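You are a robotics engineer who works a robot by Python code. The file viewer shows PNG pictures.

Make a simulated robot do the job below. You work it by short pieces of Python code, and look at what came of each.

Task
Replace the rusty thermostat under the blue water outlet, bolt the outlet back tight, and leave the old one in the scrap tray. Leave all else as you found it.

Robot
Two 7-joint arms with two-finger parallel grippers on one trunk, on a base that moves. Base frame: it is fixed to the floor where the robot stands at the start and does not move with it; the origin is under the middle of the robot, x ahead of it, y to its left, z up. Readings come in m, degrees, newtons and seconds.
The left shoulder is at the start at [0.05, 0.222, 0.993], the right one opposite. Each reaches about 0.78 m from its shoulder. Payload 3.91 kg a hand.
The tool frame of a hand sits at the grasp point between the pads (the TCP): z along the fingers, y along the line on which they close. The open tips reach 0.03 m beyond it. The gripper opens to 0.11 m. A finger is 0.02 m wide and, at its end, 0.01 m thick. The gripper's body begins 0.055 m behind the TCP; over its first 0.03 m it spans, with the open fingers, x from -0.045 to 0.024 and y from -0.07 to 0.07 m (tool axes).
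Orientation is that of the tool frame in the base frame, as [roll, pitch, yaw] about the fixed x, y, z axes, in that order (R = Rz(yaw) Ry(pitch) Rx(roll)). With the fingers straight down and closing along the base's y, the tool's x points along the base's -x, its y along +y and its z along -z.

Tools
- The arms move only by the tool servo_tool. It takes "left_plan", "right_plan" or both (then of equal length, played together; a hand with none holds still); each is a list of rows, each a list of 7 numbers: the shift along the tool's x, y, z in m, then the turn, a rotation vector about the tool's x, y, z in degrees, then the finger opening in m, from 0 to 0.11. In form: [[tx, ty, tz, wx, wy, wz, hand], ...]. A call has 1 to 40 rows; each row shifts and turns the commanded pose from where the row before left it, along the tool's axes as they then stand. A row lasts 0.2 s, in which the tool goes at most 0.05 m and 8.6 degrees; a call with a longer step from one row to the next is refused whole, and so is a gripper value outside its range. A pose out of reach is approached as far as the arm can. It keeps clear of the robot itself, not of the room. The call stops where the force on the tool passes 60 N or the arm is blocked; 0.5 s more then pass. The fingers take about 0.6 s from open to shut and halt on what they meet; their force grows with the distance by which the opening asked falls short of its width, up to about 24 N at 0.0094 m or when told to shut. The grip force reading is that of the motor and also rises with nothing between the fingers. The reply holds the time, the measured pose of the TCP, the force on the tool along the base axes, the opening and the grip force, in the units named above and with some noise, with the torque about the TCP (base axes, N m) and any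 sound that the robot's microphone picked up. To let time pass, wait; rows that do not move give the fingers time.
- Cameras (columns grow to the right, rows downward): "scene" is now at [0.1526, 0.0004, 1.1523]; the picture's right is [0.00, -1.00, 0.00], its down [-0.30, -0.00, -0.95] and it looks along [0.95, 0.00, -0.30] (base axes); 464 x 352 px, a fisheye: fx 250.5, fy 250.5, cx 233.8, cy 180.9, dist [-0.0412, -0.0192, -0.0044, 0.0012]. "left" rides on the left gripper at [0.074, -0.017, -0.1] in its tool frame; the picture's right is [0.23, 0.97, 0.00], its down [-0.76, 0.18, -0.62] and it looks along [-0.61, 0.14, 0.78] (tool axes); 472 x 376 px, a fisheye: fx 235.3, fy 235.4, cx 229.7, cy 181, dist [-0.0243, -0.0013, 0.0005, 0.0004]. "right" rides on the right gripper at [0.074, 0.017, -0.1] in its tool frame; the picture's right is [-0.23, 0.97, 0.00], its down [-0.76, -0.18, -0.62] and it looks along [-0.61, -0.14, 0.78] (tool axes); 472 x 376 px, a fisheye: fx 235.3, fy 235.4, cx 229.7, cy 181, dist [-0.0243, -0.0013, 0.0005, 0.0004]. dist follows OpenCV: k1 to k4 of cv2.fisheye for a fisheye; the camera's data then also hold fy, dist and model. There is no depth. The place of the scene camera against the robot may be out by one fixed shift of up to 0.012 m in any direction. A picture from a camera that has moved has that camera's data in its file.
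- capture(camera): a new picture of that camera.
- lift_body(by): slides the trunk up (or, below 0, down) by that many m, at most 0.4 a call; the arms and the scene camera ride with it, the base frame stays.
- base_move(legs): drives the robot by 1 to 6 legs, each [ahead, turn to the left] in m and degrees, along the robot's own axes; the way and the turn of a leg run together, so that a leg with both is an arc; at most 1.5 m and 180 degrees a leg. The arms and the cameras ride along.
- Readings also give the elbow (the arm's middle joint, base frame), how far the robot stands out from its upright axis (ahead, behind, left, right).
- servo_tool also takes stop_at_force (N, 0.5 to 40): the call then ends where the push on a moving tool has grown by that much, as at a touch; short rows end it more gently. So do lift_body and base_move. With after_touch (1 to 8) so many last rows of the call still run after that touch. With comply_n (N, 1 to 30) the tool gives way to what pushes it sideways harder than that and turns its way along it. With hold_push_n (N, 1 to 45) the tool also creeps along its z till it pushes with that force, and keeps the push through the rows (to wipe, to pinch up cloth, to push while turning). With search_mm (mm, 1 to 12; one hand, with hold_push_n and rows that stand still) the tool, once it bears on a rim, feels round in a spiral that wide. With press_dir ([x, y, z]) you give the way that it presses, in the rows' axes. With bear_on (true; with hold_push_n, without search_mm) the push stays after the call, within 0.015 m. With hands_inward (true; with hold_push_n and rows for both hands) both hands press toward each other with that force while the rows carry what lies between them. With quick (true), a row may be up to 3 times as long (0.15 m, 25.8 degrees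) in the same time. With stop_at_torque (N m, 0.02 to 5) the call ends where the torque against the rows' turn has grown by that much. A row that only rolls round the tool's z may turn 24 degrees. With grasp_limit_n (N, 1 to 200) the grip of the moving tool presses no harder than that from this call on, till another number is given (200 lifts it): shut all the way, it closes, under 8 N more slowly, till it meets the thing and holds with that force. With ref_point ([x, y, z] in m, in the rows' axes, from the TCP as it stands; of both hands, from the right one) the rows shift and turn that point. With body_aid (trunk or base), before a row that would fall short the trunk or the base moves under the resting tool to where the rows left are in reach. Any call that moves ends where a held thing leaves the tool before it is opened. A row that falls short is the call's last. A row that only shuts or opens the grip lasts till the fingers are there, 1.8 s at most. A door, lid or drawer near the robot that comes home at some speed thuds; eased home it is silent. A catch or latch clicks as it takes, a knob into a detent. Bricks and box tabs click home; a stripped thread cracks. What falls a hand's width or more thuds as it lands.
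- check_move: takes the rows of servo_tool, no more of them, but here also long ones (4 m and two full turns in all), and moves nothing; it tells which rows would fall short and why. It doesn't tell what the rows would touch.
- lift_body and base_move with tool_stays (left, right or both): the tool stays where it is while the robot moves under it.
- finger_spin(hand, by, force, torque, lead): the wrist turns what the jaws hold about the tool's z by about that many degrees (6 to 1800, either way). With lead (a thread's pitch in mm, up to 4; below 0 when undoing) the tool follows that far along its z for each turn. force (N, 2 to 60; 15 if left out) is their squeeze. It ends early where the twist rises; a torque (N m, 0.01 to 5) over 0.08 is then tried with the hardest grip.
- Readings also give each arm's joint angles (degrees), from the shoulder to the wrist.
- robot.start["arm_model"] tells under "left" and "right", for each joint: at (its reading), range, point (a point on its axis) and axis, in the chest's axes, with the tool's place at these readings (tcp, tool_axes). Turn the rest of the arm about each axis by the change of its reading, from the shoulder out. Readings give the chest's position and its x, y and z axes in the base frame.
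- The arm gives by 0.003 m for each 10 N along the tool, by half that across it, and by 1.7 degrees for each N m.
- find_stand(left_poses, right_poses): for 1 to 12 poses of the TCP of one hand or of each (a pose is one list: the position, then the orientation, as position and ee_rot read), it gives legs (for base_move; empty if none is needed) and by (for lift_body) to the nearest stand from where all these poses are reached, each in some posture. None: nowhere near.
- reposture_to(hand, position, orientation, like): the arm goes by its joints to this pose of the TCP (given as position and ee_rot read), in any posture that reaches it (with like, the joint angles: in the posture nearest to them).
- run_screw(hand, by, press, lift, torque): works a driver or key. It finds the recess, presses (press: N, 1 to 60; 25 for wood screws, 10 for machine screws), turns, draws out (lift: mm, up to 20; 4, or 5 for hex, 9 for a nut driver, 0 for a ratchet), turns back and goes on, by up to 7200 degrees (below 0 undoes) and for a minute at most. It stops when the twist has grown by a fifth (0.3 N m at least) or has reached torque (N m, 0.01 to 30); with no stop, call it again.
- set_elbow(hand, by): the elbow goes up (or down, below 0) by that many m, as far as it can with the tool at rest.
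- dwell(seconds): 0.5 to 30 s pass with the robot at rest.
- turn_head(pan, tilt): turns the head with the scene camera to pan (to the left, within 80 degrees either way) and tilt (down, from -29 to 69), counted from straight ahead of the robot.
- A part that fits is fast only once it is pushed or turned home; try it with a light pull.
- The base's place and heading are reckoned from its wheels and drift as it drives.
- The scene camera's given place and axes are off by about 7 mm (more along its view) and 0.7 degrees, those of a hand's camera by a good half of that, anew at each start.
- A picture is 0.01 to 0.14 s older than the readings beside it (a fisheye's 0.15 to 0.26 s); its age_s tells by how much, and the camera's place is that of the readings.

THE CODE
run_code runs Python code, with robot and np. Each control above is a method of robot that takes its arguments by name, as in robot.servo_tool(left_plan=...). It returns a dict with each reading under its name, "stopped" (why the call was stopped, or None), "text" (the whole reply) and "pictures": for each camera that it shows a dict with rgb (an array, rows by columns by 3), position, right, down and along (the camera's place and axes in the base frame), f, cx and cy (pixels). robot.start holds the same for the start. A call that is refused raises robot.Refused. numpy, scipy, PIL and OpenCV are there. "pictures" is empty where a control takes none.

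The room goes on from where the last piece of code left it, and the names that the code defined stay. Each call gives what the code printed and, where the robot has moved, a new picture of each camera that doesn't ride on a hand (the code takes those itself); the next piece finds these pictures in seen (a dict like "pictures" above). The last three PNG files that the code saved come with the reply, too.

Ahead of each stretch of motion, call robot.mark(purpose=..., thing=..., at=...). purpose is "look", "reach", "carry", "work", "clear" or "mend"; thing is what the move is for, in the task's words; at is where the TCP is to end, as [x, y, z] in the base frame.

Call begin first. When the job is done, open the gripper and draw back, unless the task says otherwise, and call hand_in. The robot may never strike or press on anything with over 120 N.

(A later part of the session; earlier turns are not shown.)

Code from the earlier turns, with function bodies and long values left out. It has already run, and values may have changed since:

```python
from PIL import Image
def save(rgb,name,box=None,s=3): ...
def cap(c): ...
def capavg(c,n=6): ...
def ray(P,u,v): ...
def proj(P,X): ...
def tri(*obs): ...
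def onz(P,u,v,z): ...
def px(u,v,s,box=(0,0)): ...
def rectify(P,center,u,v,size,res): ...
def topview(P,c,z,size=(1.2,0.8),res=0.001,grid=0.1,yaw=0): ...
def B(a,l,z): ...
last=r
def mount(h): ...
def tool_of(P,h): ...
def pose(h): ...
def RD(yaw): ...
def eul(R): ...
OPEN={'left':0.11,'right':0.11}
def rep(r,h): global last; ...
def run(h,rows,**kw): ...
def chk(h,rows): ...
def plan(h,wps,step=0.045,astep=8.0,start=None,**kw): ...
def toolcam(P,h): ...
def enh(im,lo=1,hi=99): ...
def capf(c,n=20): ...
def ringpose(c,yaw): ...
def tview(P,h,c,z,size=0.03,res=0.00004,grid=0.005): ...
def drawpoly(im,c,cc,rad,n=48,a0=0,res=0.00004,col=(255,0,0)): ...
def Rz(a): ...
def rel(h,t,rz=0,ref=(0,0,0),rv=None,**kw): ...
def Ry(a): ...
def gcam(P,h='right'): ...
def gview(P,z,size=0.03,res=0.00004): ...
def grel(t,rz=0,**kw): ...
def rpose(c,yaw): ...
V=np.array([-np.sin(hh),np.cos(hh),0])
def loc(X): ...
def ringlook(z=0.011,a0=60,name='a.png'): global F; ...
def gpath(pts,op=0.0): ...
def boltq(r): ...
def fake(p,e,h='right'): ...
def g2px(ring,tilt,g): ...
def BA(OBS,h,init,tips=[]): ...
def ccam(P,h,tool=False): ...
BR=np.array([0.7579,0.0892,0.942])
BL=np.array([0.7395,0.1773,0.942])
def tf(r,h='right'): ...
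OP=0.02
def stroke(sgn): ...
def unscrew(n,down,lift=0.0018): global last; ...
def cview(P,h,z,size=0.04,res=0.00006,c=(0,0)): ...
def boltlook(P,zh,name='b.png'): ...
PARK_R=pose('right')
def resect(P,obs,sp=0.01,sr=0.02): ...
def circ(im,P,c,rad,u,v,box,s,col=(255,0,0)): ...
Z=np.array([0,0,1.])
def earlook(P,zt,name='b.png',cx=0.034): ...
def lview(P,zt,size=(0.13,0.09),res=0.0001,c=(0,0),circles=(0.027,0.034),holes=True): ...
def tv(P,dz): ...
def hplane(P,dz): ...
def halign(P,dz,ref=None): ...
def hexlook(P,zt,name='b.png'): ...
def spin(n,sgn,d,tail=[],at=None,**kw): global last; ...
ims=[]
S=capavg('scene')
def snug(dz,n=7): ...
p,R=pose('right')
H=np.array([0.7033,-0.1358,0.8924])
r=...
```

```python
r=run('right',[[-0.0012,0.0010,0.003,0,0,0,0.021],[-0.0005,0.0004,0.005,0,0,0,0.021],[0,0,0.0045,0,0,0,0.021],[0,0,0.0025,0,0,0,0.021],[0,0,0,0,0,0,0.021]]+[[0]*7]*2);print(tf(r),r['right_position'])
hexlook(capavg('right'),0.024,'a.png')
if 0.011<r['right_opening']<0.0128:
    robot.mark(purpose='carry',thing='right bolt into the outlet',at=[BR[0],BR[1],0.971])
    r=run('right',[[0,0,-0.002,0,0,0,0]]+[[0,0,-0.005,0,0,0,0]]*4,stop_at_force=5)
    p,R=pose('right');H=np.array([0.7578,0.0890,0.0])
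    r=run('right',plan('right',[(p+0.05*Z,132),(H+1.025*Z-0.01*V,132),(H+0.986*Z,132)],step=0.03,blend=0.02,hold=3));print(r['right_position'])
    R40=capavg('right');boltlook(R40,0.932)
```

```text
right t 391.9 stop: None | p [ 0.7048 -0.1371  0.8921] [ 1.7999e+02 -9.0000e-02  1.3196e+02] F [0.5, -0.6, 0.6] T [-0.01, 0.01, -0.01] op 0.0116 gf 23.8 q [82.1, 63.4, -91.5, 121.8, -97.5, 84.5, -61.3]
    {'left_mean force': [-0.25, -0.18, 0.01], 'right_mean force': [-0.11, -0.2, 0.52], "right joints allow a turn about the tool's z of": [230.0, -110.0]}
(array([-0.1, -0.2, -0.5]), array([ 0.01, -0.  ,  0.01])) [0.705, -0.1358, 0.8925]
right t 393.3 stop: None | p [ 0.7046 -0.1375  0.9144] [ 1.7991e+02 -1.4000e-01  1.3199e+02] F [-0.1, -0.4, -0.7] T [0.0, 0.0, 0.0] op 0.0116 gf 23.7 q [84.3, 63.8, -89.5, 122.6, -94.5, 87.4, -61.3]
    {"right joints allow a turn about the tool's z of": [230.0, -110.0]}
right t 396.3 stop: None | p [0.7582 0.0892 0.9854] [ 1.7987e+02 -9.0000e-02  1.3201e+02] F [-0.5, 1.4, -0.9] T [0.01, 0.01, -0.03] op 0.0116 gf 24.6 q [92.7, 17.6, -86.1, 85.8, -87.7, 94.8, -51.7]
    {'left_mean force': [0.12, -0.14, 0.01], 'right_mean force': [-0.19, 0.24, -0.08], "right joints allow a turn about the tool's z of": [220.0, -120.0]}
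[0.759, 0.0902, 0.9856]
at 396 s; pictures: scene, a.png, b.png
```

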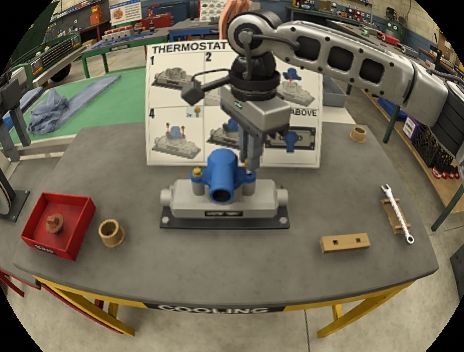

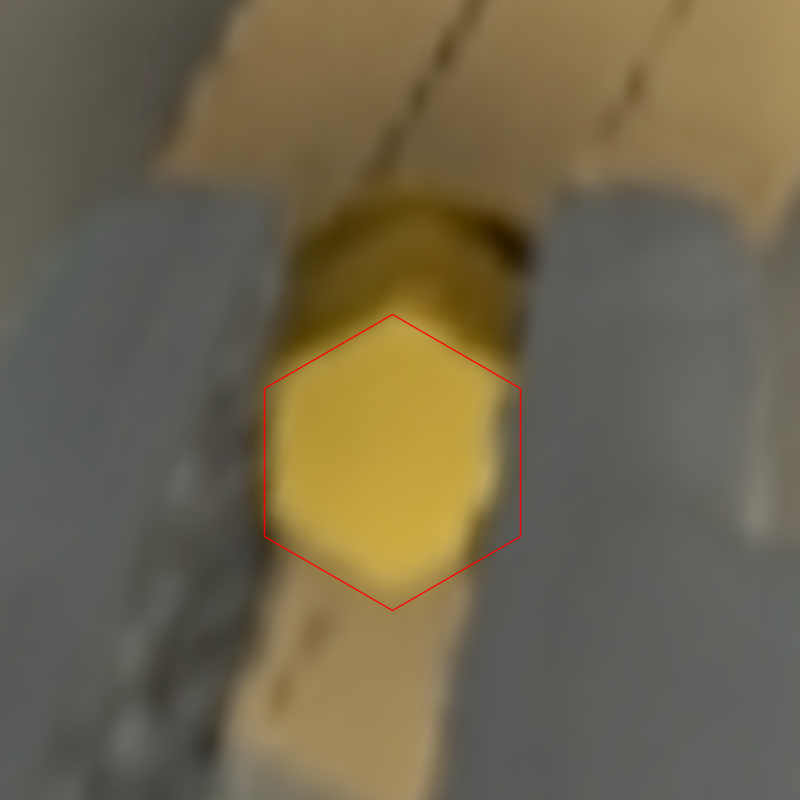

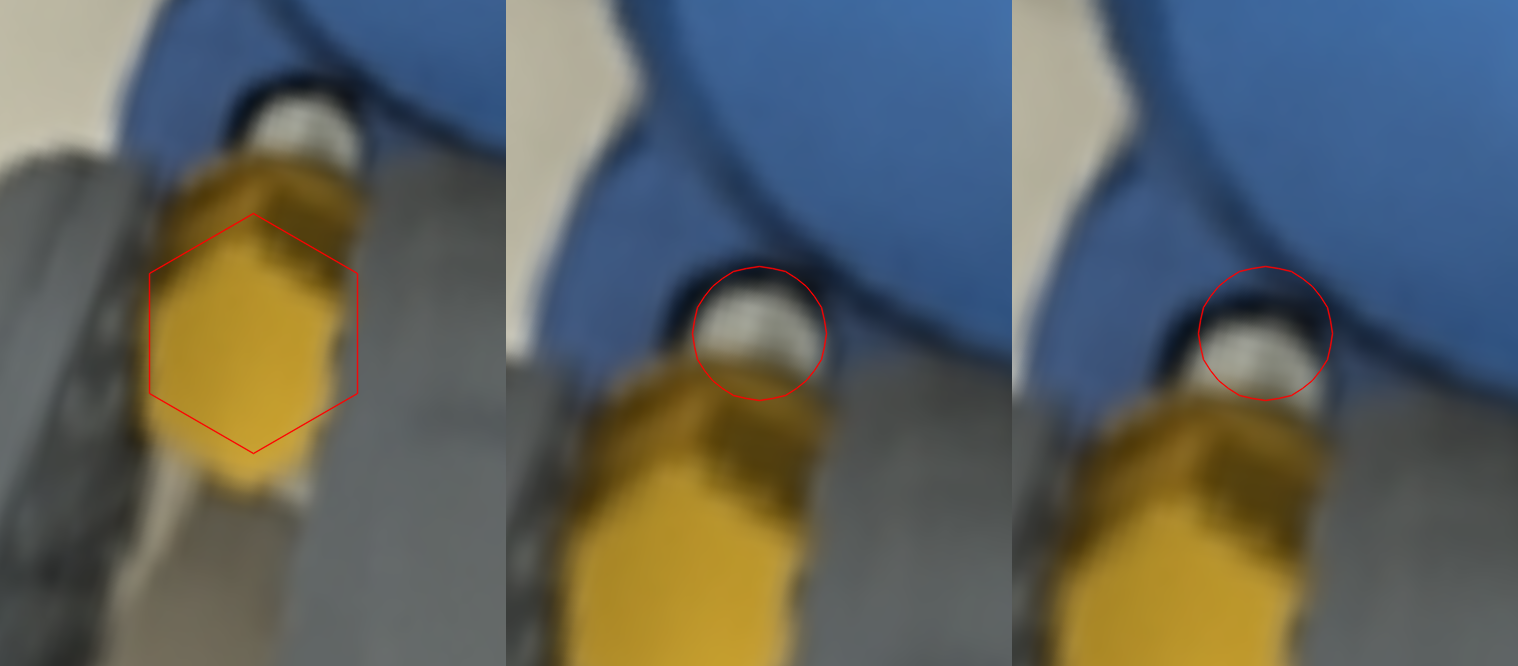

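```python
r=run('right',[[-0.0015,-0.0009,0.001,0,0,0,0]]+[[0,0,0.0012,0,0,0,0]]*4+[[0,0,0.002,0,0,0,0]]*3+[[0,0,0.001,0,0,0,0]]*6+[[0]*7]*2,stop_at_force=3);print(tf(r),r['right_position'])
R41=capavg('right');boltlook(R41,0.932)
```

```text
right t 399.6 stop: stopped in row 14 (right hand): the force on the tool changed by as much as was asked; the commanded pose now lies on the row's line, as far along as the tool got | p [0.758  0.0897 0.9701] [-1.7974e+02  1.2000e-01  1.3197e+02] F [-0.8, 0.2, -0.1] T [0.04, 0.02, 0.01] op 0.0116 gf 23.7 q [91.4, 17.8, -87.1, 86.2, -88.9, 93.7, -51.6]
    {"right joints allow a turn about the tool's z of": [220.0, -120.0], 'stopped in row 14 (right hand)': "the force on the tool changed by as much as was asked; the commanded pose now lies on the row's line, as far along as the tool got"}
(array([ 0.7, -0.5,  0.1]), array([-0.01,  0.04, -0.01])) [0.7589, 0.0898, 0.9704]
at 400 s; pictures: scene, b.png
```

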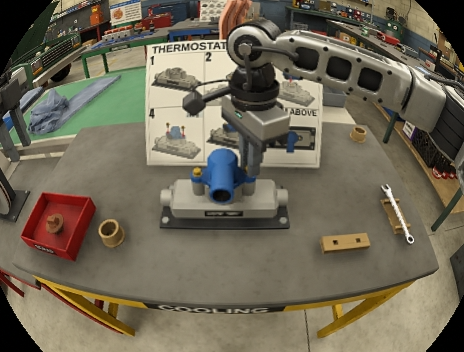

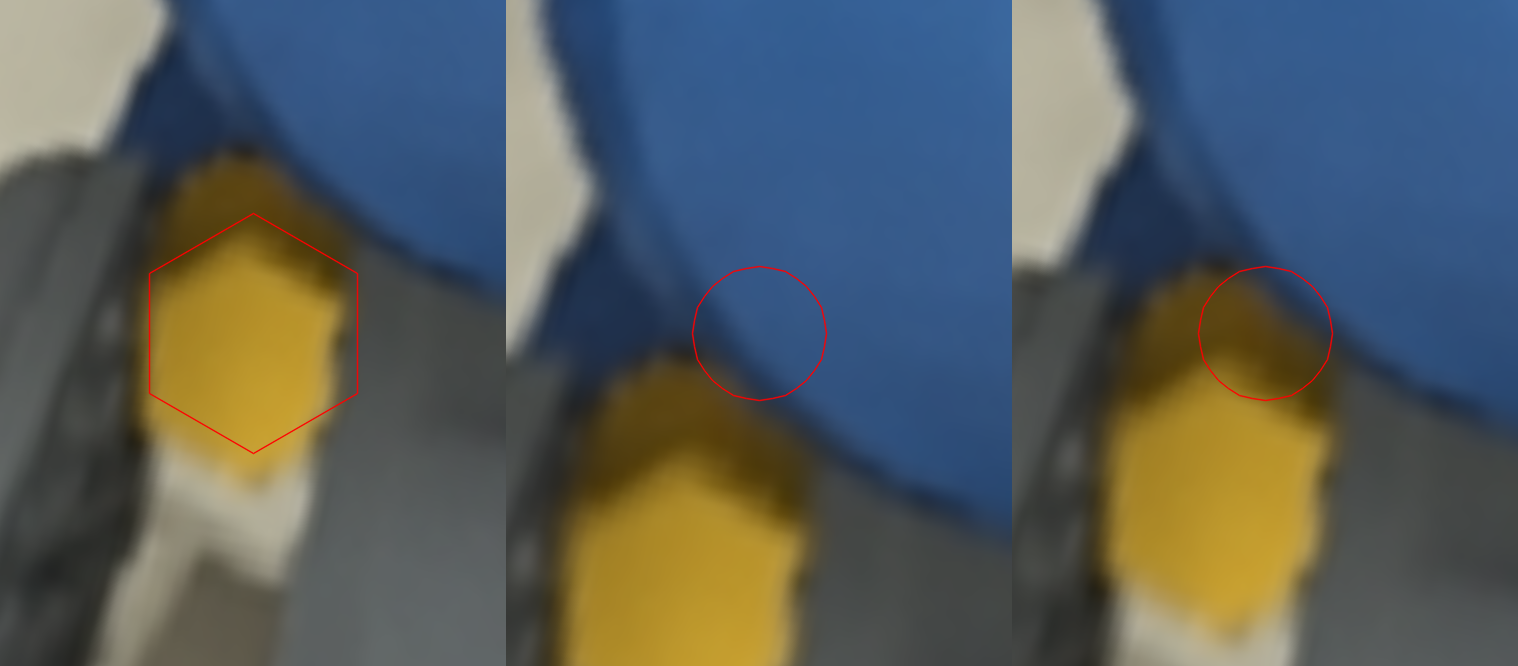

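```python
robot.mark(purpose='work',thing='screw in the right bolt of the outlet',at=[BR[0],BR[1],0.966])
rows=[[0,0,0.001,0,0,0,0]]+[[0,0,0,0,0,20,0]]*3
rows+=stroke(1)+stroke(1)+stroke(1)+[[0,0,-0.0016,0,0,0,0]]+[[0]*7]*3
r=run('right',rows);print(tf(r),r['right_position'])
hexlook(capavg('right'),0.024,'a.png')
S=capavg('scene');save(S['rgb'],'b.png',(180,130,290,210),s=9)
```

```text
right t 408.4 stop: None | p [0.7583 0.0854 0.9695] [-179.99    0.52   71.73] F [-4.6, -0.2, -2.3] T [-0.03, 0.13, 0.03] op 0.0154 gf 24.0 q [90.3, 17.9, -86.3, 86.5, -89.9, 94.3, 8.7]
    {'left_mean force': [0.2, -0.08, 0.46], 'right_mean force': [-4.26, -0.75, -1.81], "right joints allow a turn about the tool's z of": [160.0, -180.0]}
(array([-2. , -3.8,  1.8]), array([ 0.11, -0.07, -0.03])) [0.7576, 0.0877, 0.9674]
at 408 s; pictures: scene, a.png, b.png
```

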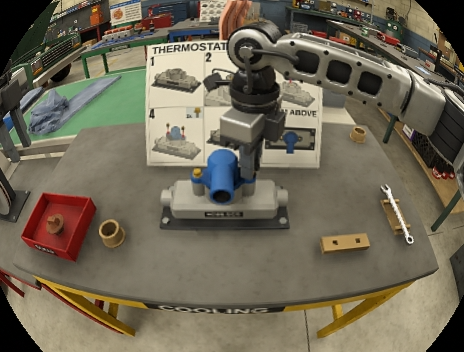

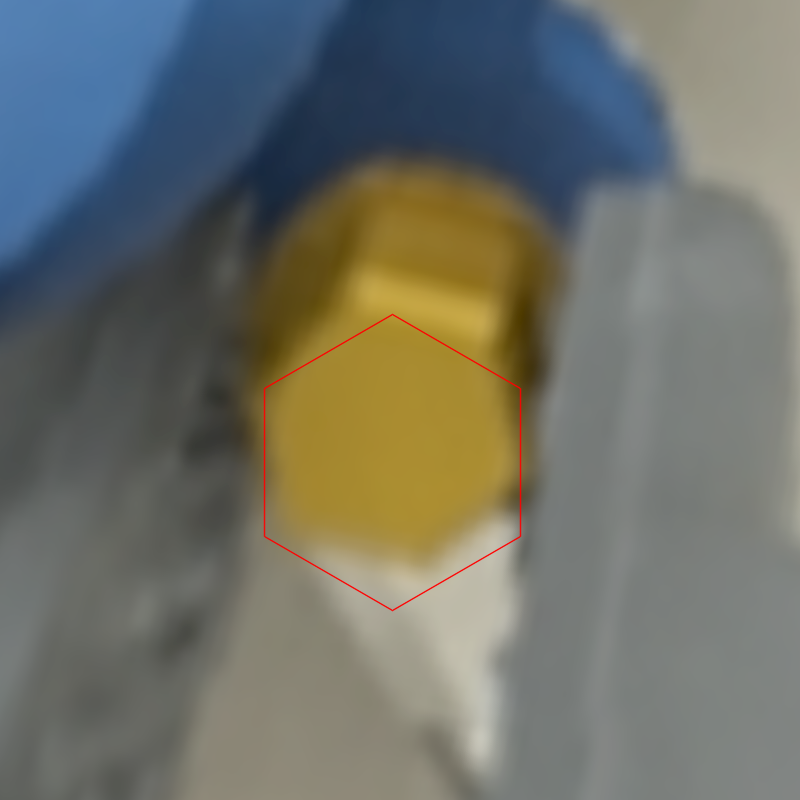

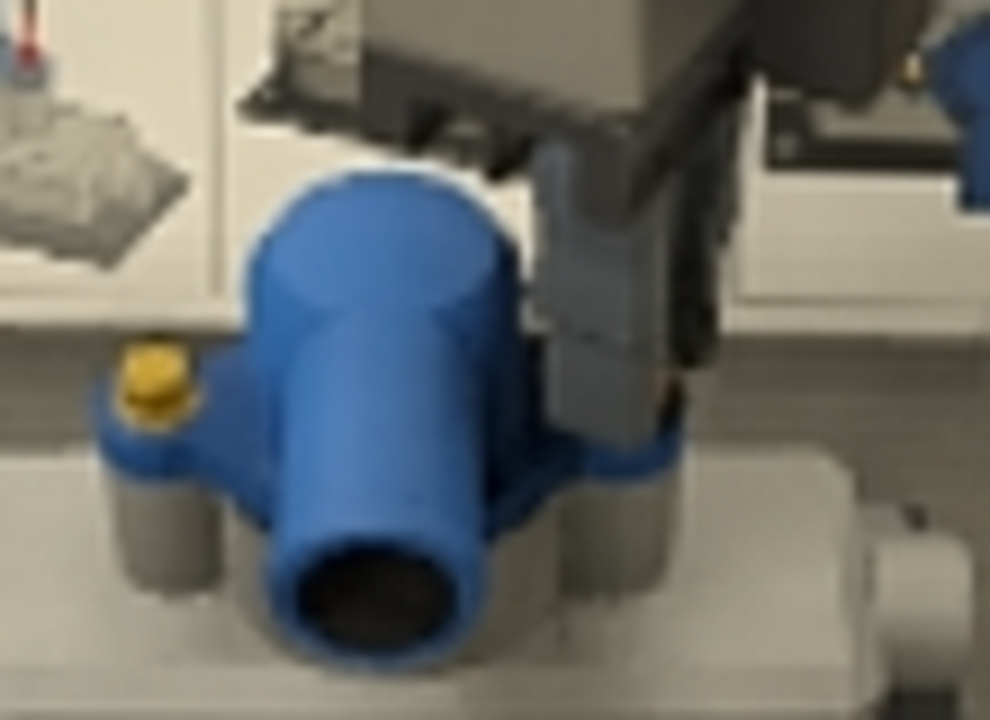

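```python
print(OPEN, pose('right'))
```

```text
{'left': 0.028, 'right': 0} (array([0.75826275, 0.0854083 , 0.96947776]), array([[ 3.13534062e-01,  9.49571955e-01, -3.08134109e-03],
       [ 9.49533893e-01, -3.13549097e-01, -8.50590202e-03],
       [-9.04311773e-03, -2.58947782e-04, -9.99959077e-01]]))
at 408 s; pictures: none, as the robot has not moved
```

```python
P=capavg('right',10);hexlook(P,0.024,'b.png');save(P['rgb'],'a.png',(130,80,350,300),s=4)
S=capavg('scene');save(S['rgb'],'c.png',(150,100,320,210),s=5)
```

```text
at 408 s; pictures: b.png, a.png, c.png
```

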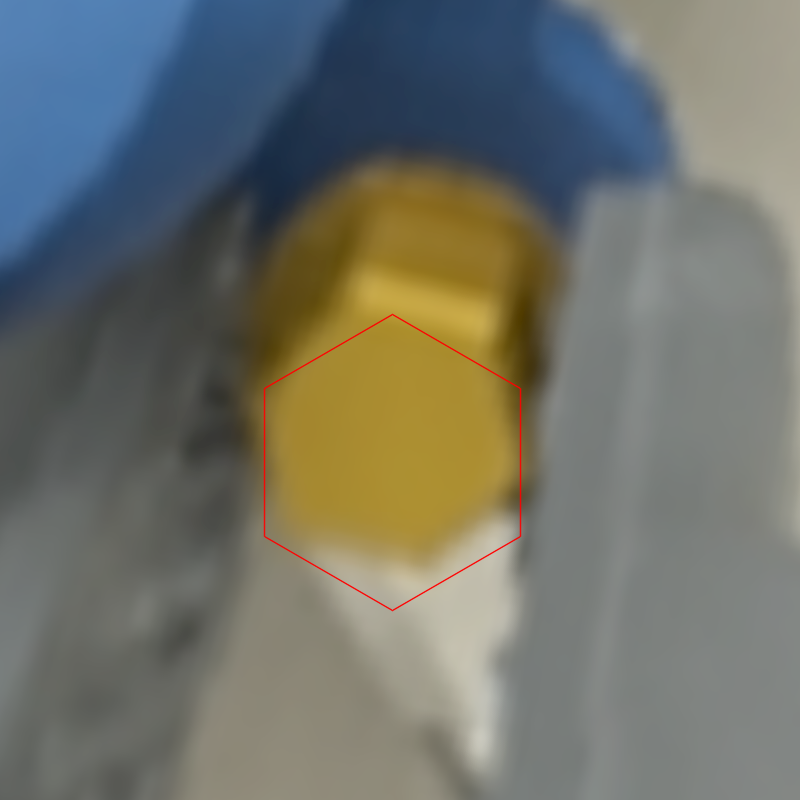

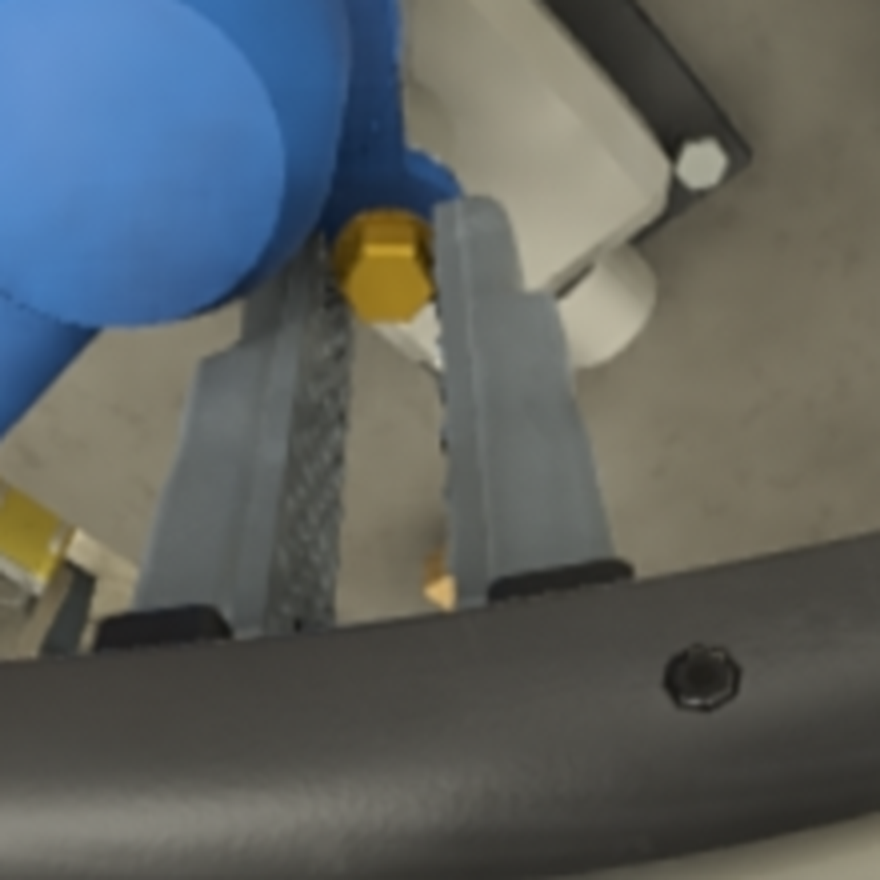

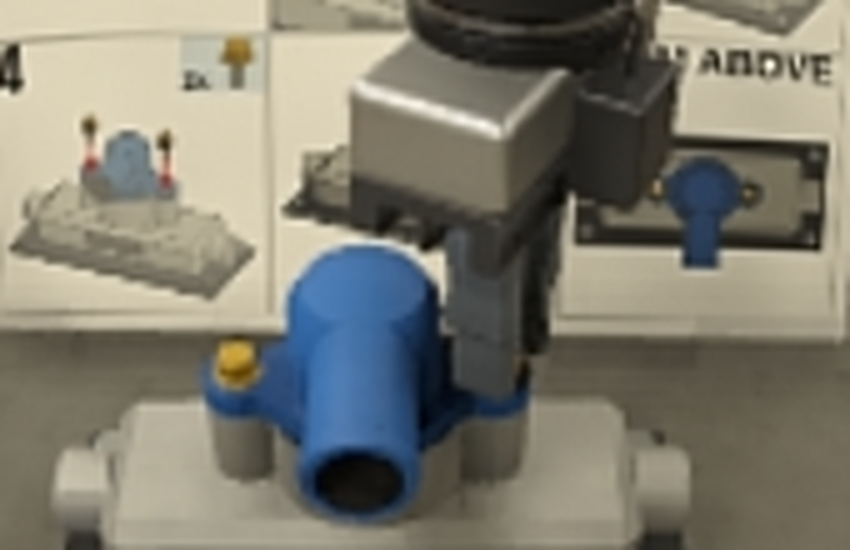

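```python
ps=[pose('right') for _ in range(8)];p=np.mean([a[0] for a in ps],0);R=ps[-1][1]
tgt=np.array([0.758,0.0890,0.9720]);d=R.T@(tgt-p);print(p,d)
robot.mark(purpose='work',thing='right bolt',at=tgt.tolist())
rows=[[0,0,0,0,0,0,OP],[*map(float,d),0,0,-14.5,OP],[0]*7,[0,0,0,0,0,14.5,0]]+[[0]*7]*3
try:
    r=run('right',rows)
except robot.Refused as e:
    print('ref',e)
    rows=[[0,0,0,0,0,0,OP],[*map(float,d),0,0,-7,OP],[0,0,0,0,0,-7.5,OP],[0]*7,[0,0,0,0,0,14.5,0]]+[[0]*7]*3
    r=run('right',rows)
print(tf(r),r['right_opening'],pose('right')[0])
P=capavg('right',10);hexlook(P,0.024,'b.png');save(P['rgb'],'a.png',(130,80,350,300),s=4)
```

```text
[0.75826275 0.0854083  0.96947776] [ 0.00330525 -0.00137633 -0.00255187]
ref row 2 steps farther than a row can; nothing moved
right t 411.4 stop: None | p [0.7585 0.0939 0.9726] [179.85   0.33  71.67] F [0.1, -0.7, 0.1] T [-0.01, 0.04, -0.01] op 0.0118 gf 23.8 q [90.6, 17.0, -85.9, 85.5, -89.8, 94.7, 8.7]
    {'left_mean force': [-0.29, -0.01, -0.01], 'right_mean force': [0.02, -0.24, 0.0], "right joints allow a turn about the tool's z of": [160.0, -180.0]}
(array([-0.2,  0.1,  0. ]), array([ 0.03, -0.02,  0.01])) 0.0118 [0.758485   0.09386699 0.9725784 ]
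at 411 s; pictures: scene, b.png, a.png
```

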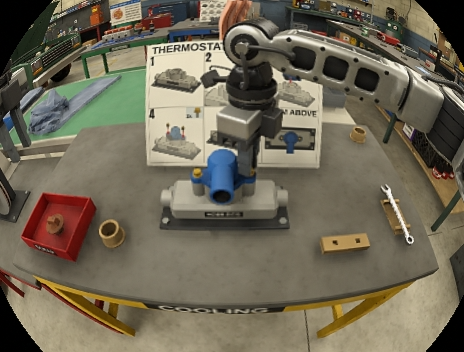

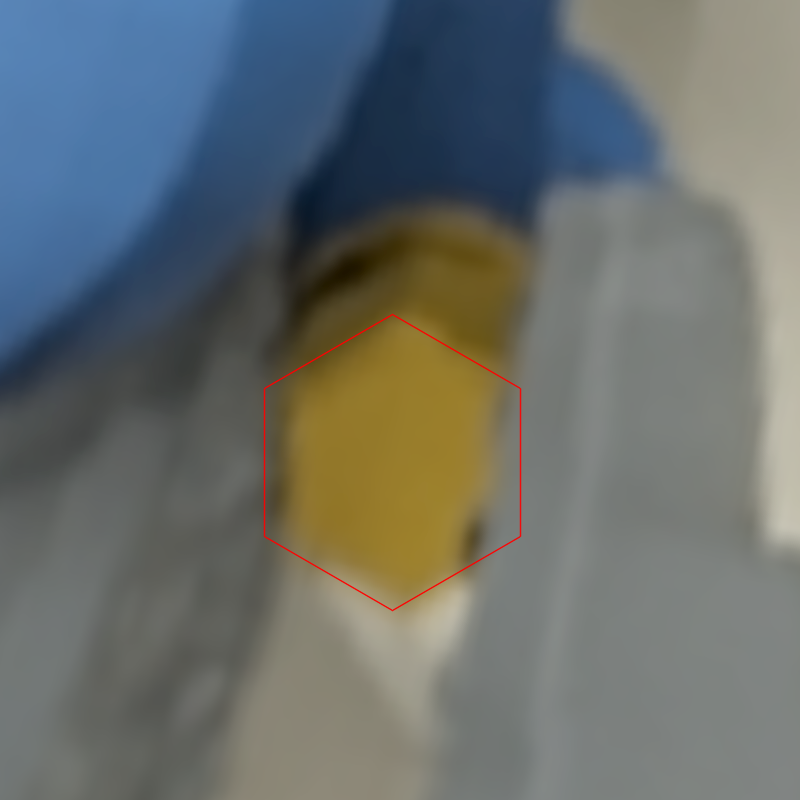

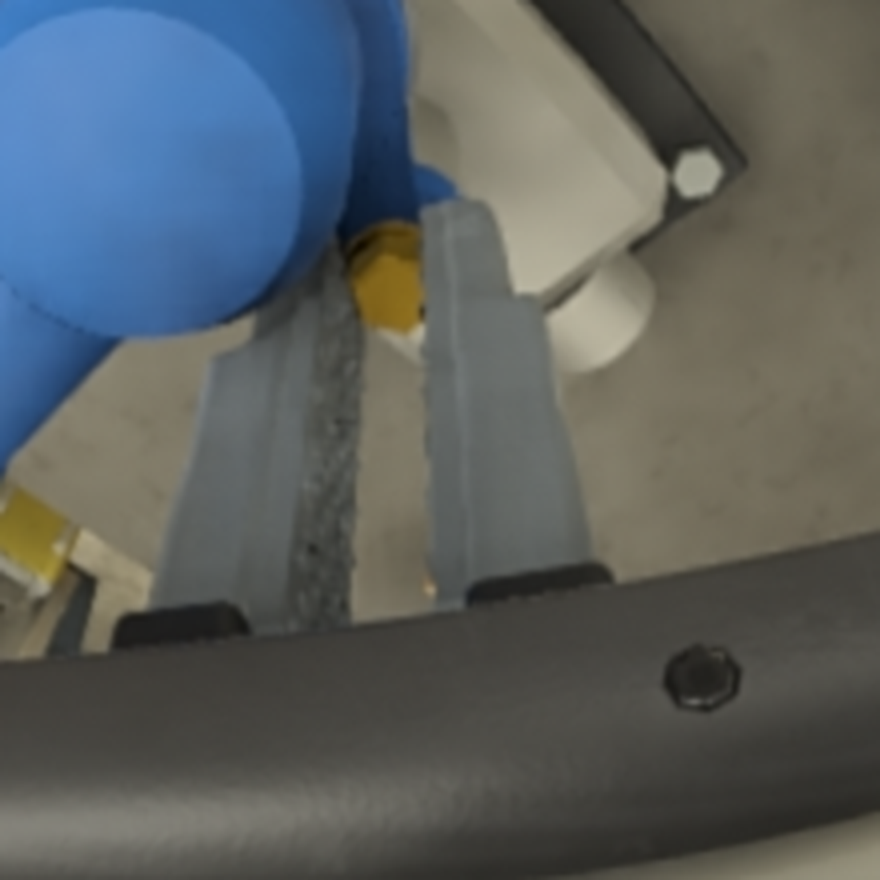

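```python
robot.mark(purpose='work',thing='right bolt',at=[0.758,0.090,0.9735])
r=run('right',[[0,0,-0.0016,0,0,0,0]]+[[0]*7]*3)
print(tf(r),r['right_opening'],pose('right')[0])
P2=capavg('right',10);hexlook(P2,0.024,'b.png');save(P2['rgb'],'a.png',(130,80,350,300),s=4)
```

```text
right t 412.3 stop: None | p [0.7584 0.0939 0.9726] [179.88   0.34  71.77] F [0.1, -0.4, -4.3] T [0.02, 0.06, -0.02] op 0.0118 gf 23.5 q [90.7, 17.0, -85.9, 85.5, -89.8, 94.7, 8.6]
    {'left_mean force': [0.08, 0.13, -0.11], 'right_mean force': [-0.12, 0.16, -4.79], "right joints allow a turn about the tool's z of": [160.0, -180.0]}
(array([ 0.1, -0.2,  4.8]), array([0.06, 0.  , 0.02])) 0.0118 [0.75842525 0.09390725 0.97260166]
at 412 s; pictures: scene, b.png, a.png
```

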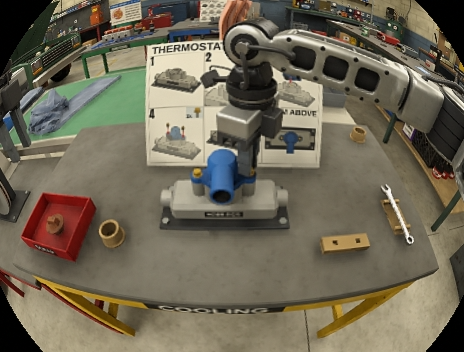

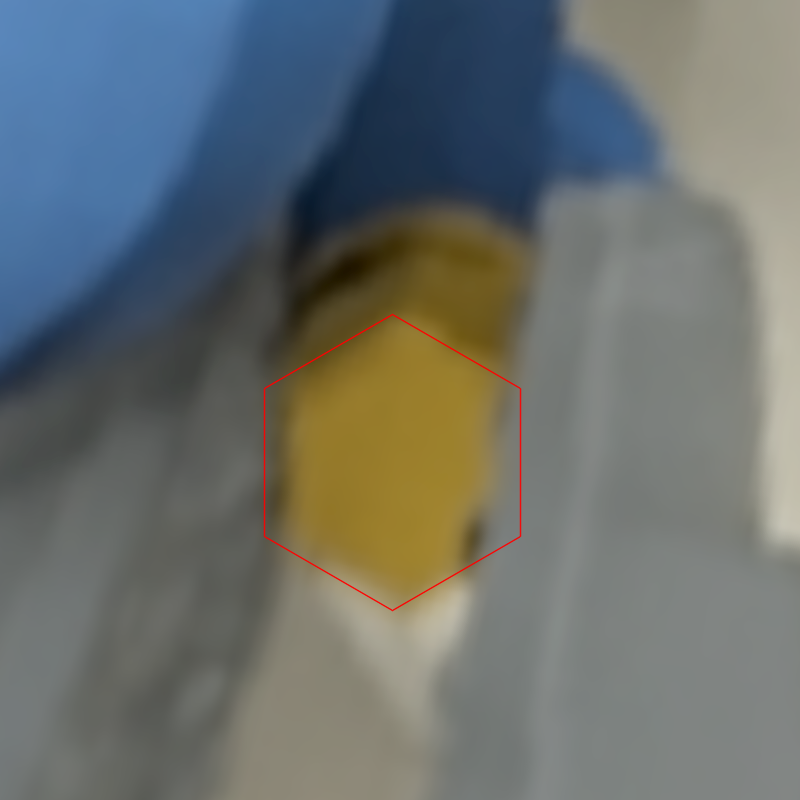

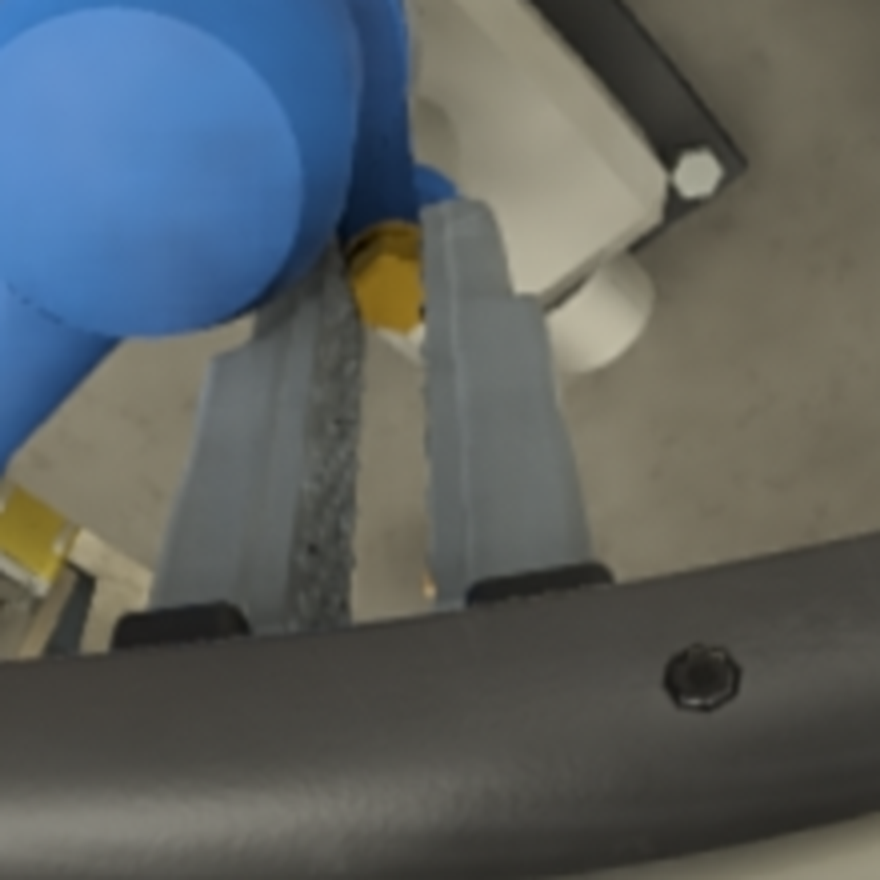

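```python
robot.mark(purpose='work',thing='right bolt',at=[0.758,0.090,0.970])
r=spin(4,1,0.0022,at=0,tail=[[0]*7])
print(pose('right')[0])
P2=capavg('right',10);hexlook(P2,0.024,'b.png');save(P2['rgb'],'a.png',(130,80,350,300),s=4)
```

```text
423.4 None None tool F,T (array([-2.7, -0.5,  0.3]), array([-0.01, -0.08, -0.01])) [0.7592, 0.0919, 0.9724] [-179.9, 0.4, 72.0] 0.0118
[0.75833736 0.09049861 0.97205421]
at 423 s; pictures: scene, b.png, a.png
```

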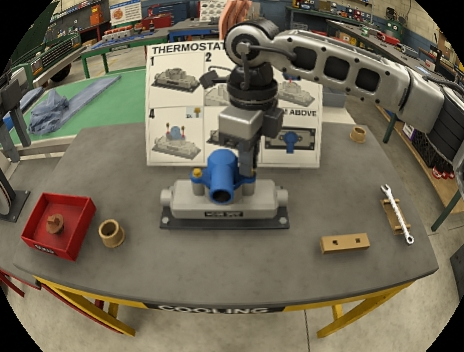

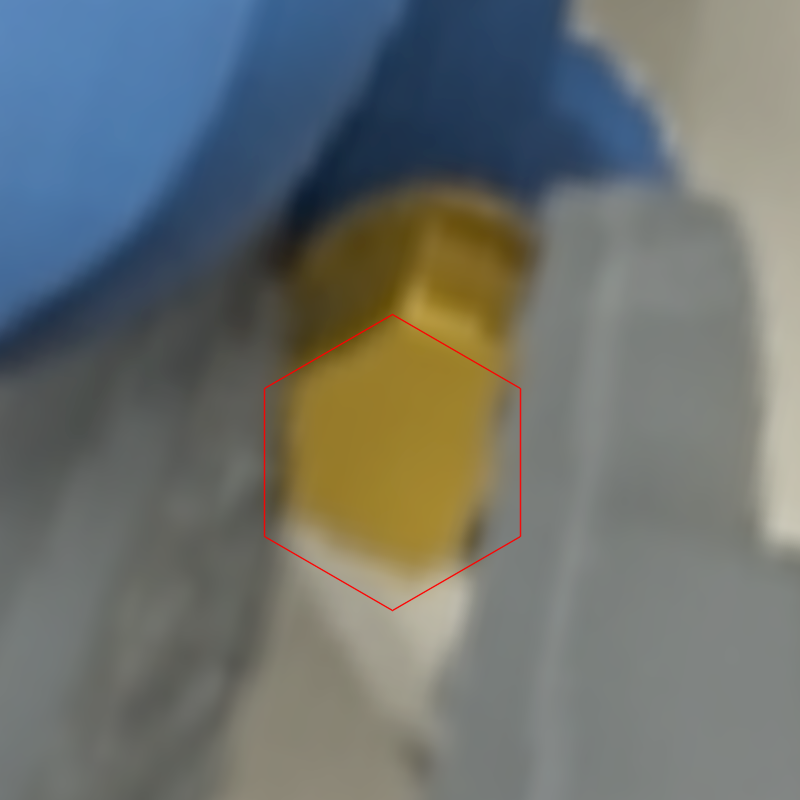

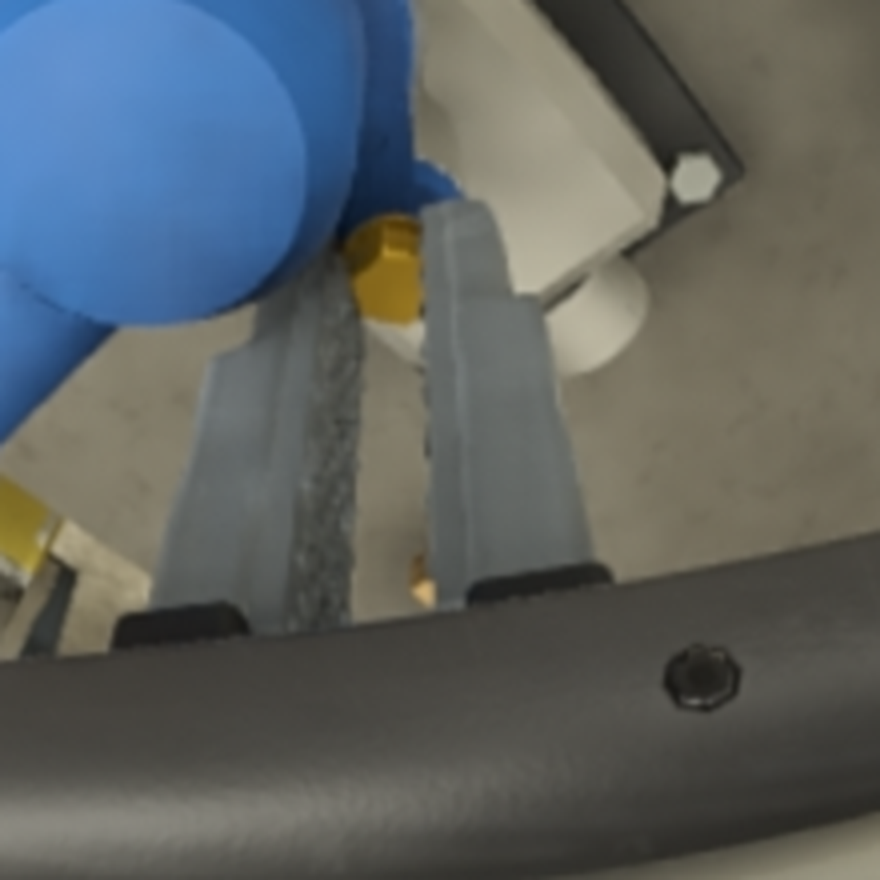

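```python
robot.mark(purpose='work',thing='right bolt',at=[0.758,0.090,0.968])
r=spin(4,1,0.0015,at=0,tail=[[0]*7]);print(pose('right')[0])
if not r['stopped'] and r['right_opening']<0.0126 and r['right_opening']>0.011:
    r=spin(4,1,0.001,at=1,tail=[[0]*7]);print(pose('right')[0])
P2=capavg('right',10);hexlook(P2,0.024,'b.png');save(P2['rgb'],'a.png',(130,80,350,300),s=4)
```

```text
434.6 None None tool F,T (array([-3.6, -1. , -0.2]), array([ 0.05, -0.09, -0.  ])) [0.7582, 0.0906, 0.9701] [-179.9, 0.4, 72.0] 0.0118
[0.75822973 0.09109107 0.97156875]
445.7 None None tool F,T (array([-3.1, -0.1, -0.3]), array([ 0.08, -0.08, -0.03])) [0.7584, 0.0911, 0.9704] [-179.8, 0.5, 72.0] 0.0118
[0.75923941 0.09030747 0.97168006]
at 446 s; pictures: scene, b.png, a.png
```

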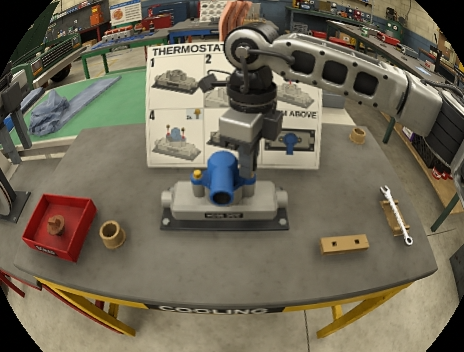

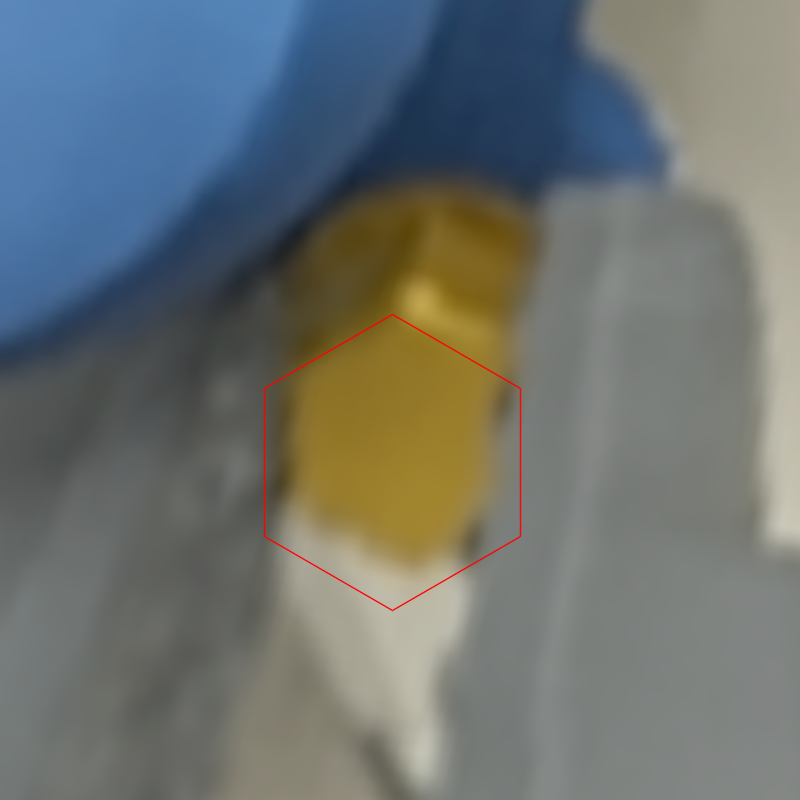

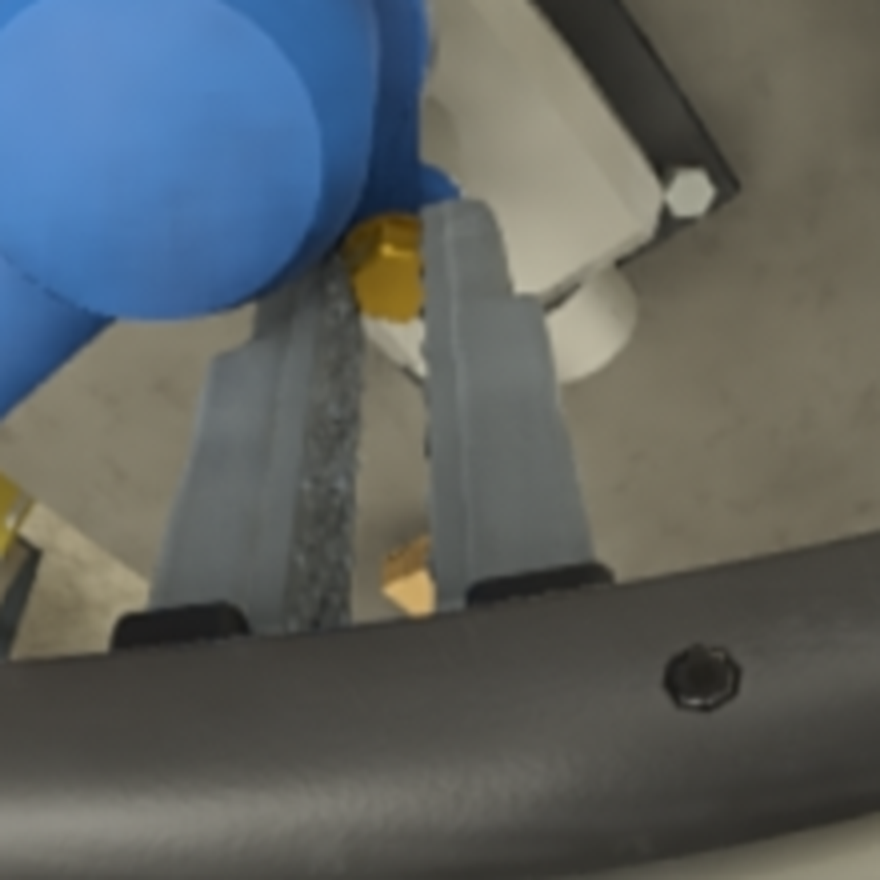

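```python
robot.mark(purpose='work',thing='right bolt',at=[0.758,0.090,0.967])
r=spin(4,1,[-0.0003,0,0.0018],at=0);print(pose('right')[0])
if not r['stopped'] and 0.011<r['right_opening']<0.0126 and abs(r['right_wrist_torque'][2])<0.08:
    r=snug(0.001,n=8)
P2=capavg('right',10);hexlook(P2,0.024,'b.png');save(P2['rgb'],'a.png',(130,80,350,300),s=4)
```

```text
455.3 None None tool F,T (array([-1.7, -1.1, -0.4]), array([ 0.02, -0.08, -0.01])) [0.7595, 0.0915, 0.9701] [-180.0, 0.3, 71.6] 0.0118
[0.7573633  0.08981538 0.96804401]
0 458.7 None None tool F,T (array([-5.5, -1.6,  0. ]), array([-0.02, -0.13, -0.01])) [0.7586, 0.0908, 0.9687] [-180.0, 0.4, 72.1] 0.0118
1 462.4 None None tool F,T (array([-1.5, -1.8, -0.8]), array([ 0.09, -0.04, -0.03])) [0.7594, 0.0916, 0.9677] [180.0, 0.3, 71.7] 0.0118
2 465.6 None None tool F,T (array([-3.3, -0.5,  0.2]), array([ 0.06, -0.06,  0.01])) [0.7594, 0.0915, 0.9677] [180.0, 0.6, 72.1] 0.0118
3 469.0 None None tool F,T (array([-2.2,  0.9, -0.2]), array([-0.02, -0.  , -0.07])) [0.7594, 0.0916, 0.9677] [179.9, 0.2, 71.9] 0.0118
4 471.8 stopped in row 8 (right hand): the torque grew by the amount asked; the commanded pose is now the measured one None tool F,T (array([ 1.2, -0.2,  0.2]), array([ 0.01, -0.03, -0.01])) [0.7582, 0.09, 0.9678] [-179.5, 0.5, 120.1] 0.0118
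at 472 s; pictures: scene, b.png, a.png
```

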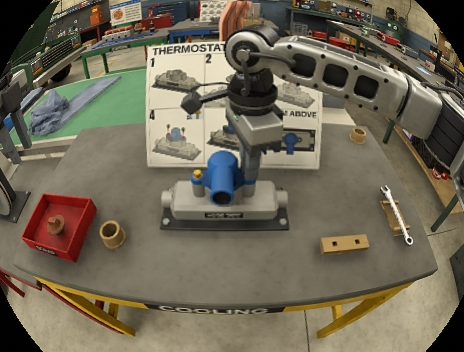

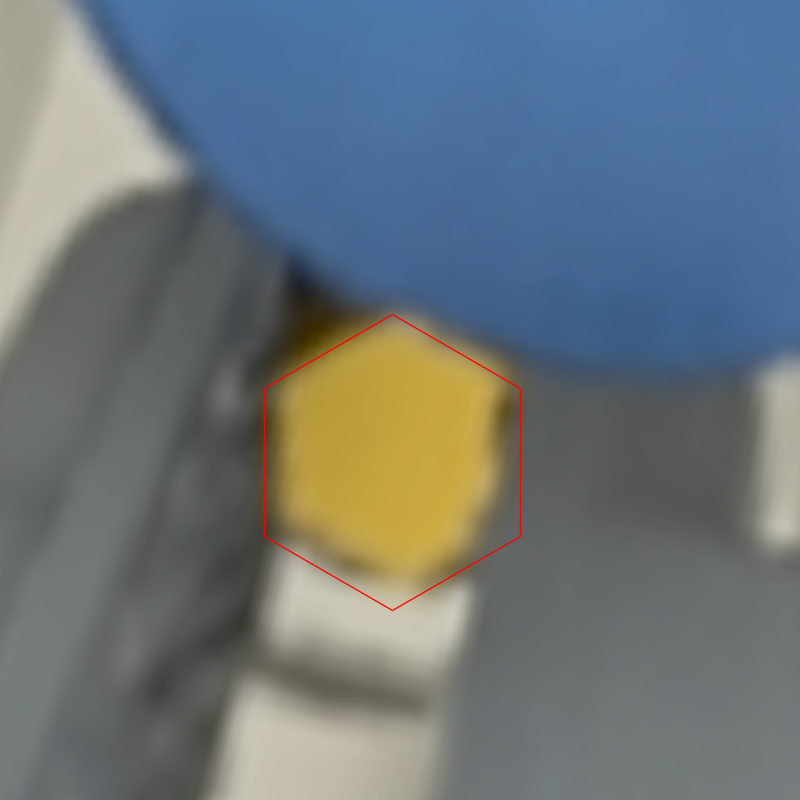

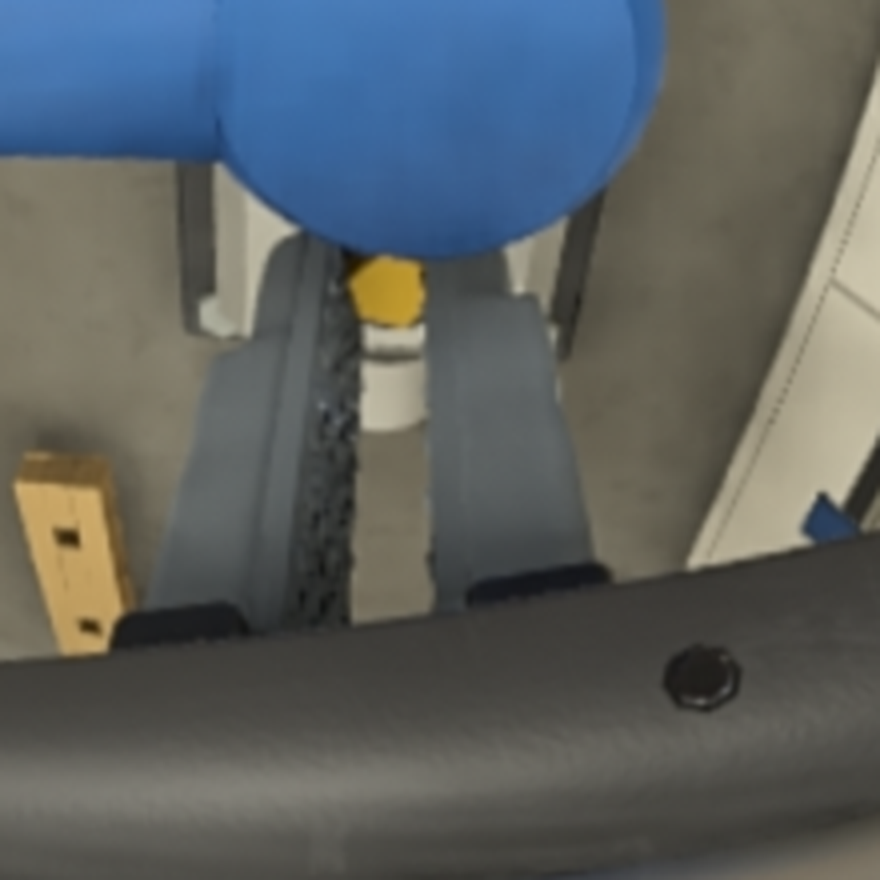

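```python
robot.mark(purpose='clear',thing='right bolt',at=[0.758,0.085,1.0])
p,R=pose('right')
G=np.array([0.788,-0.2555,0.874])
OPEN['right']=OP
rows=[[0,0,0,0,0,0,OP]]+plan('right',[(p+[0,-0.002,0.04],120),((0.775,-0.10,1.0),160),(G+[0,0,0.07],191.8),(G+[0,0,0.035],191.8)],op=0.026,opfrac=(0.2,0.8),hold=3,blend=0.025)
print(len(rows));print(chk('right',rows))
robot.mark(purpose='reach',thing='spanner',at=G.tolist())
r=run('right',rows)
P=capavg('right',10);save(P['rgb'],'a.png',None,s=2)
Image.fromarray(topview(P,(0.78,-0.257),0.861,size=(0.1,0.22),res=0.00025,grid=0.02)).save('b.png')
print(pose('right')[0])
```

```text
16
16 every row is in reach
None
right t 475.3 stop: None | p [ 0.7898 -0.2568  0.9089] [ 1.7987e+02 -1.4000e-01 -1.6816e+02] F [-0.4, -0.2, -0.1] T [-0.04, 0.03, -0.01] op 0.0258 gf 0.1 q [76.8, 71.6, -81.5, 100.1, -94.5, 86.8, -151.7]
    {'left_mean force': [0.0, 0.35, -0.27], 'right_mean force': [0.08, -0.12, -0.27], "right joints allow a turn about the tool's z of": [320.0, -20.0]}
[ 0.78978839 -0.2567655   0.90887971]
at 475 s; pictures: scene, a.png, b.png
```

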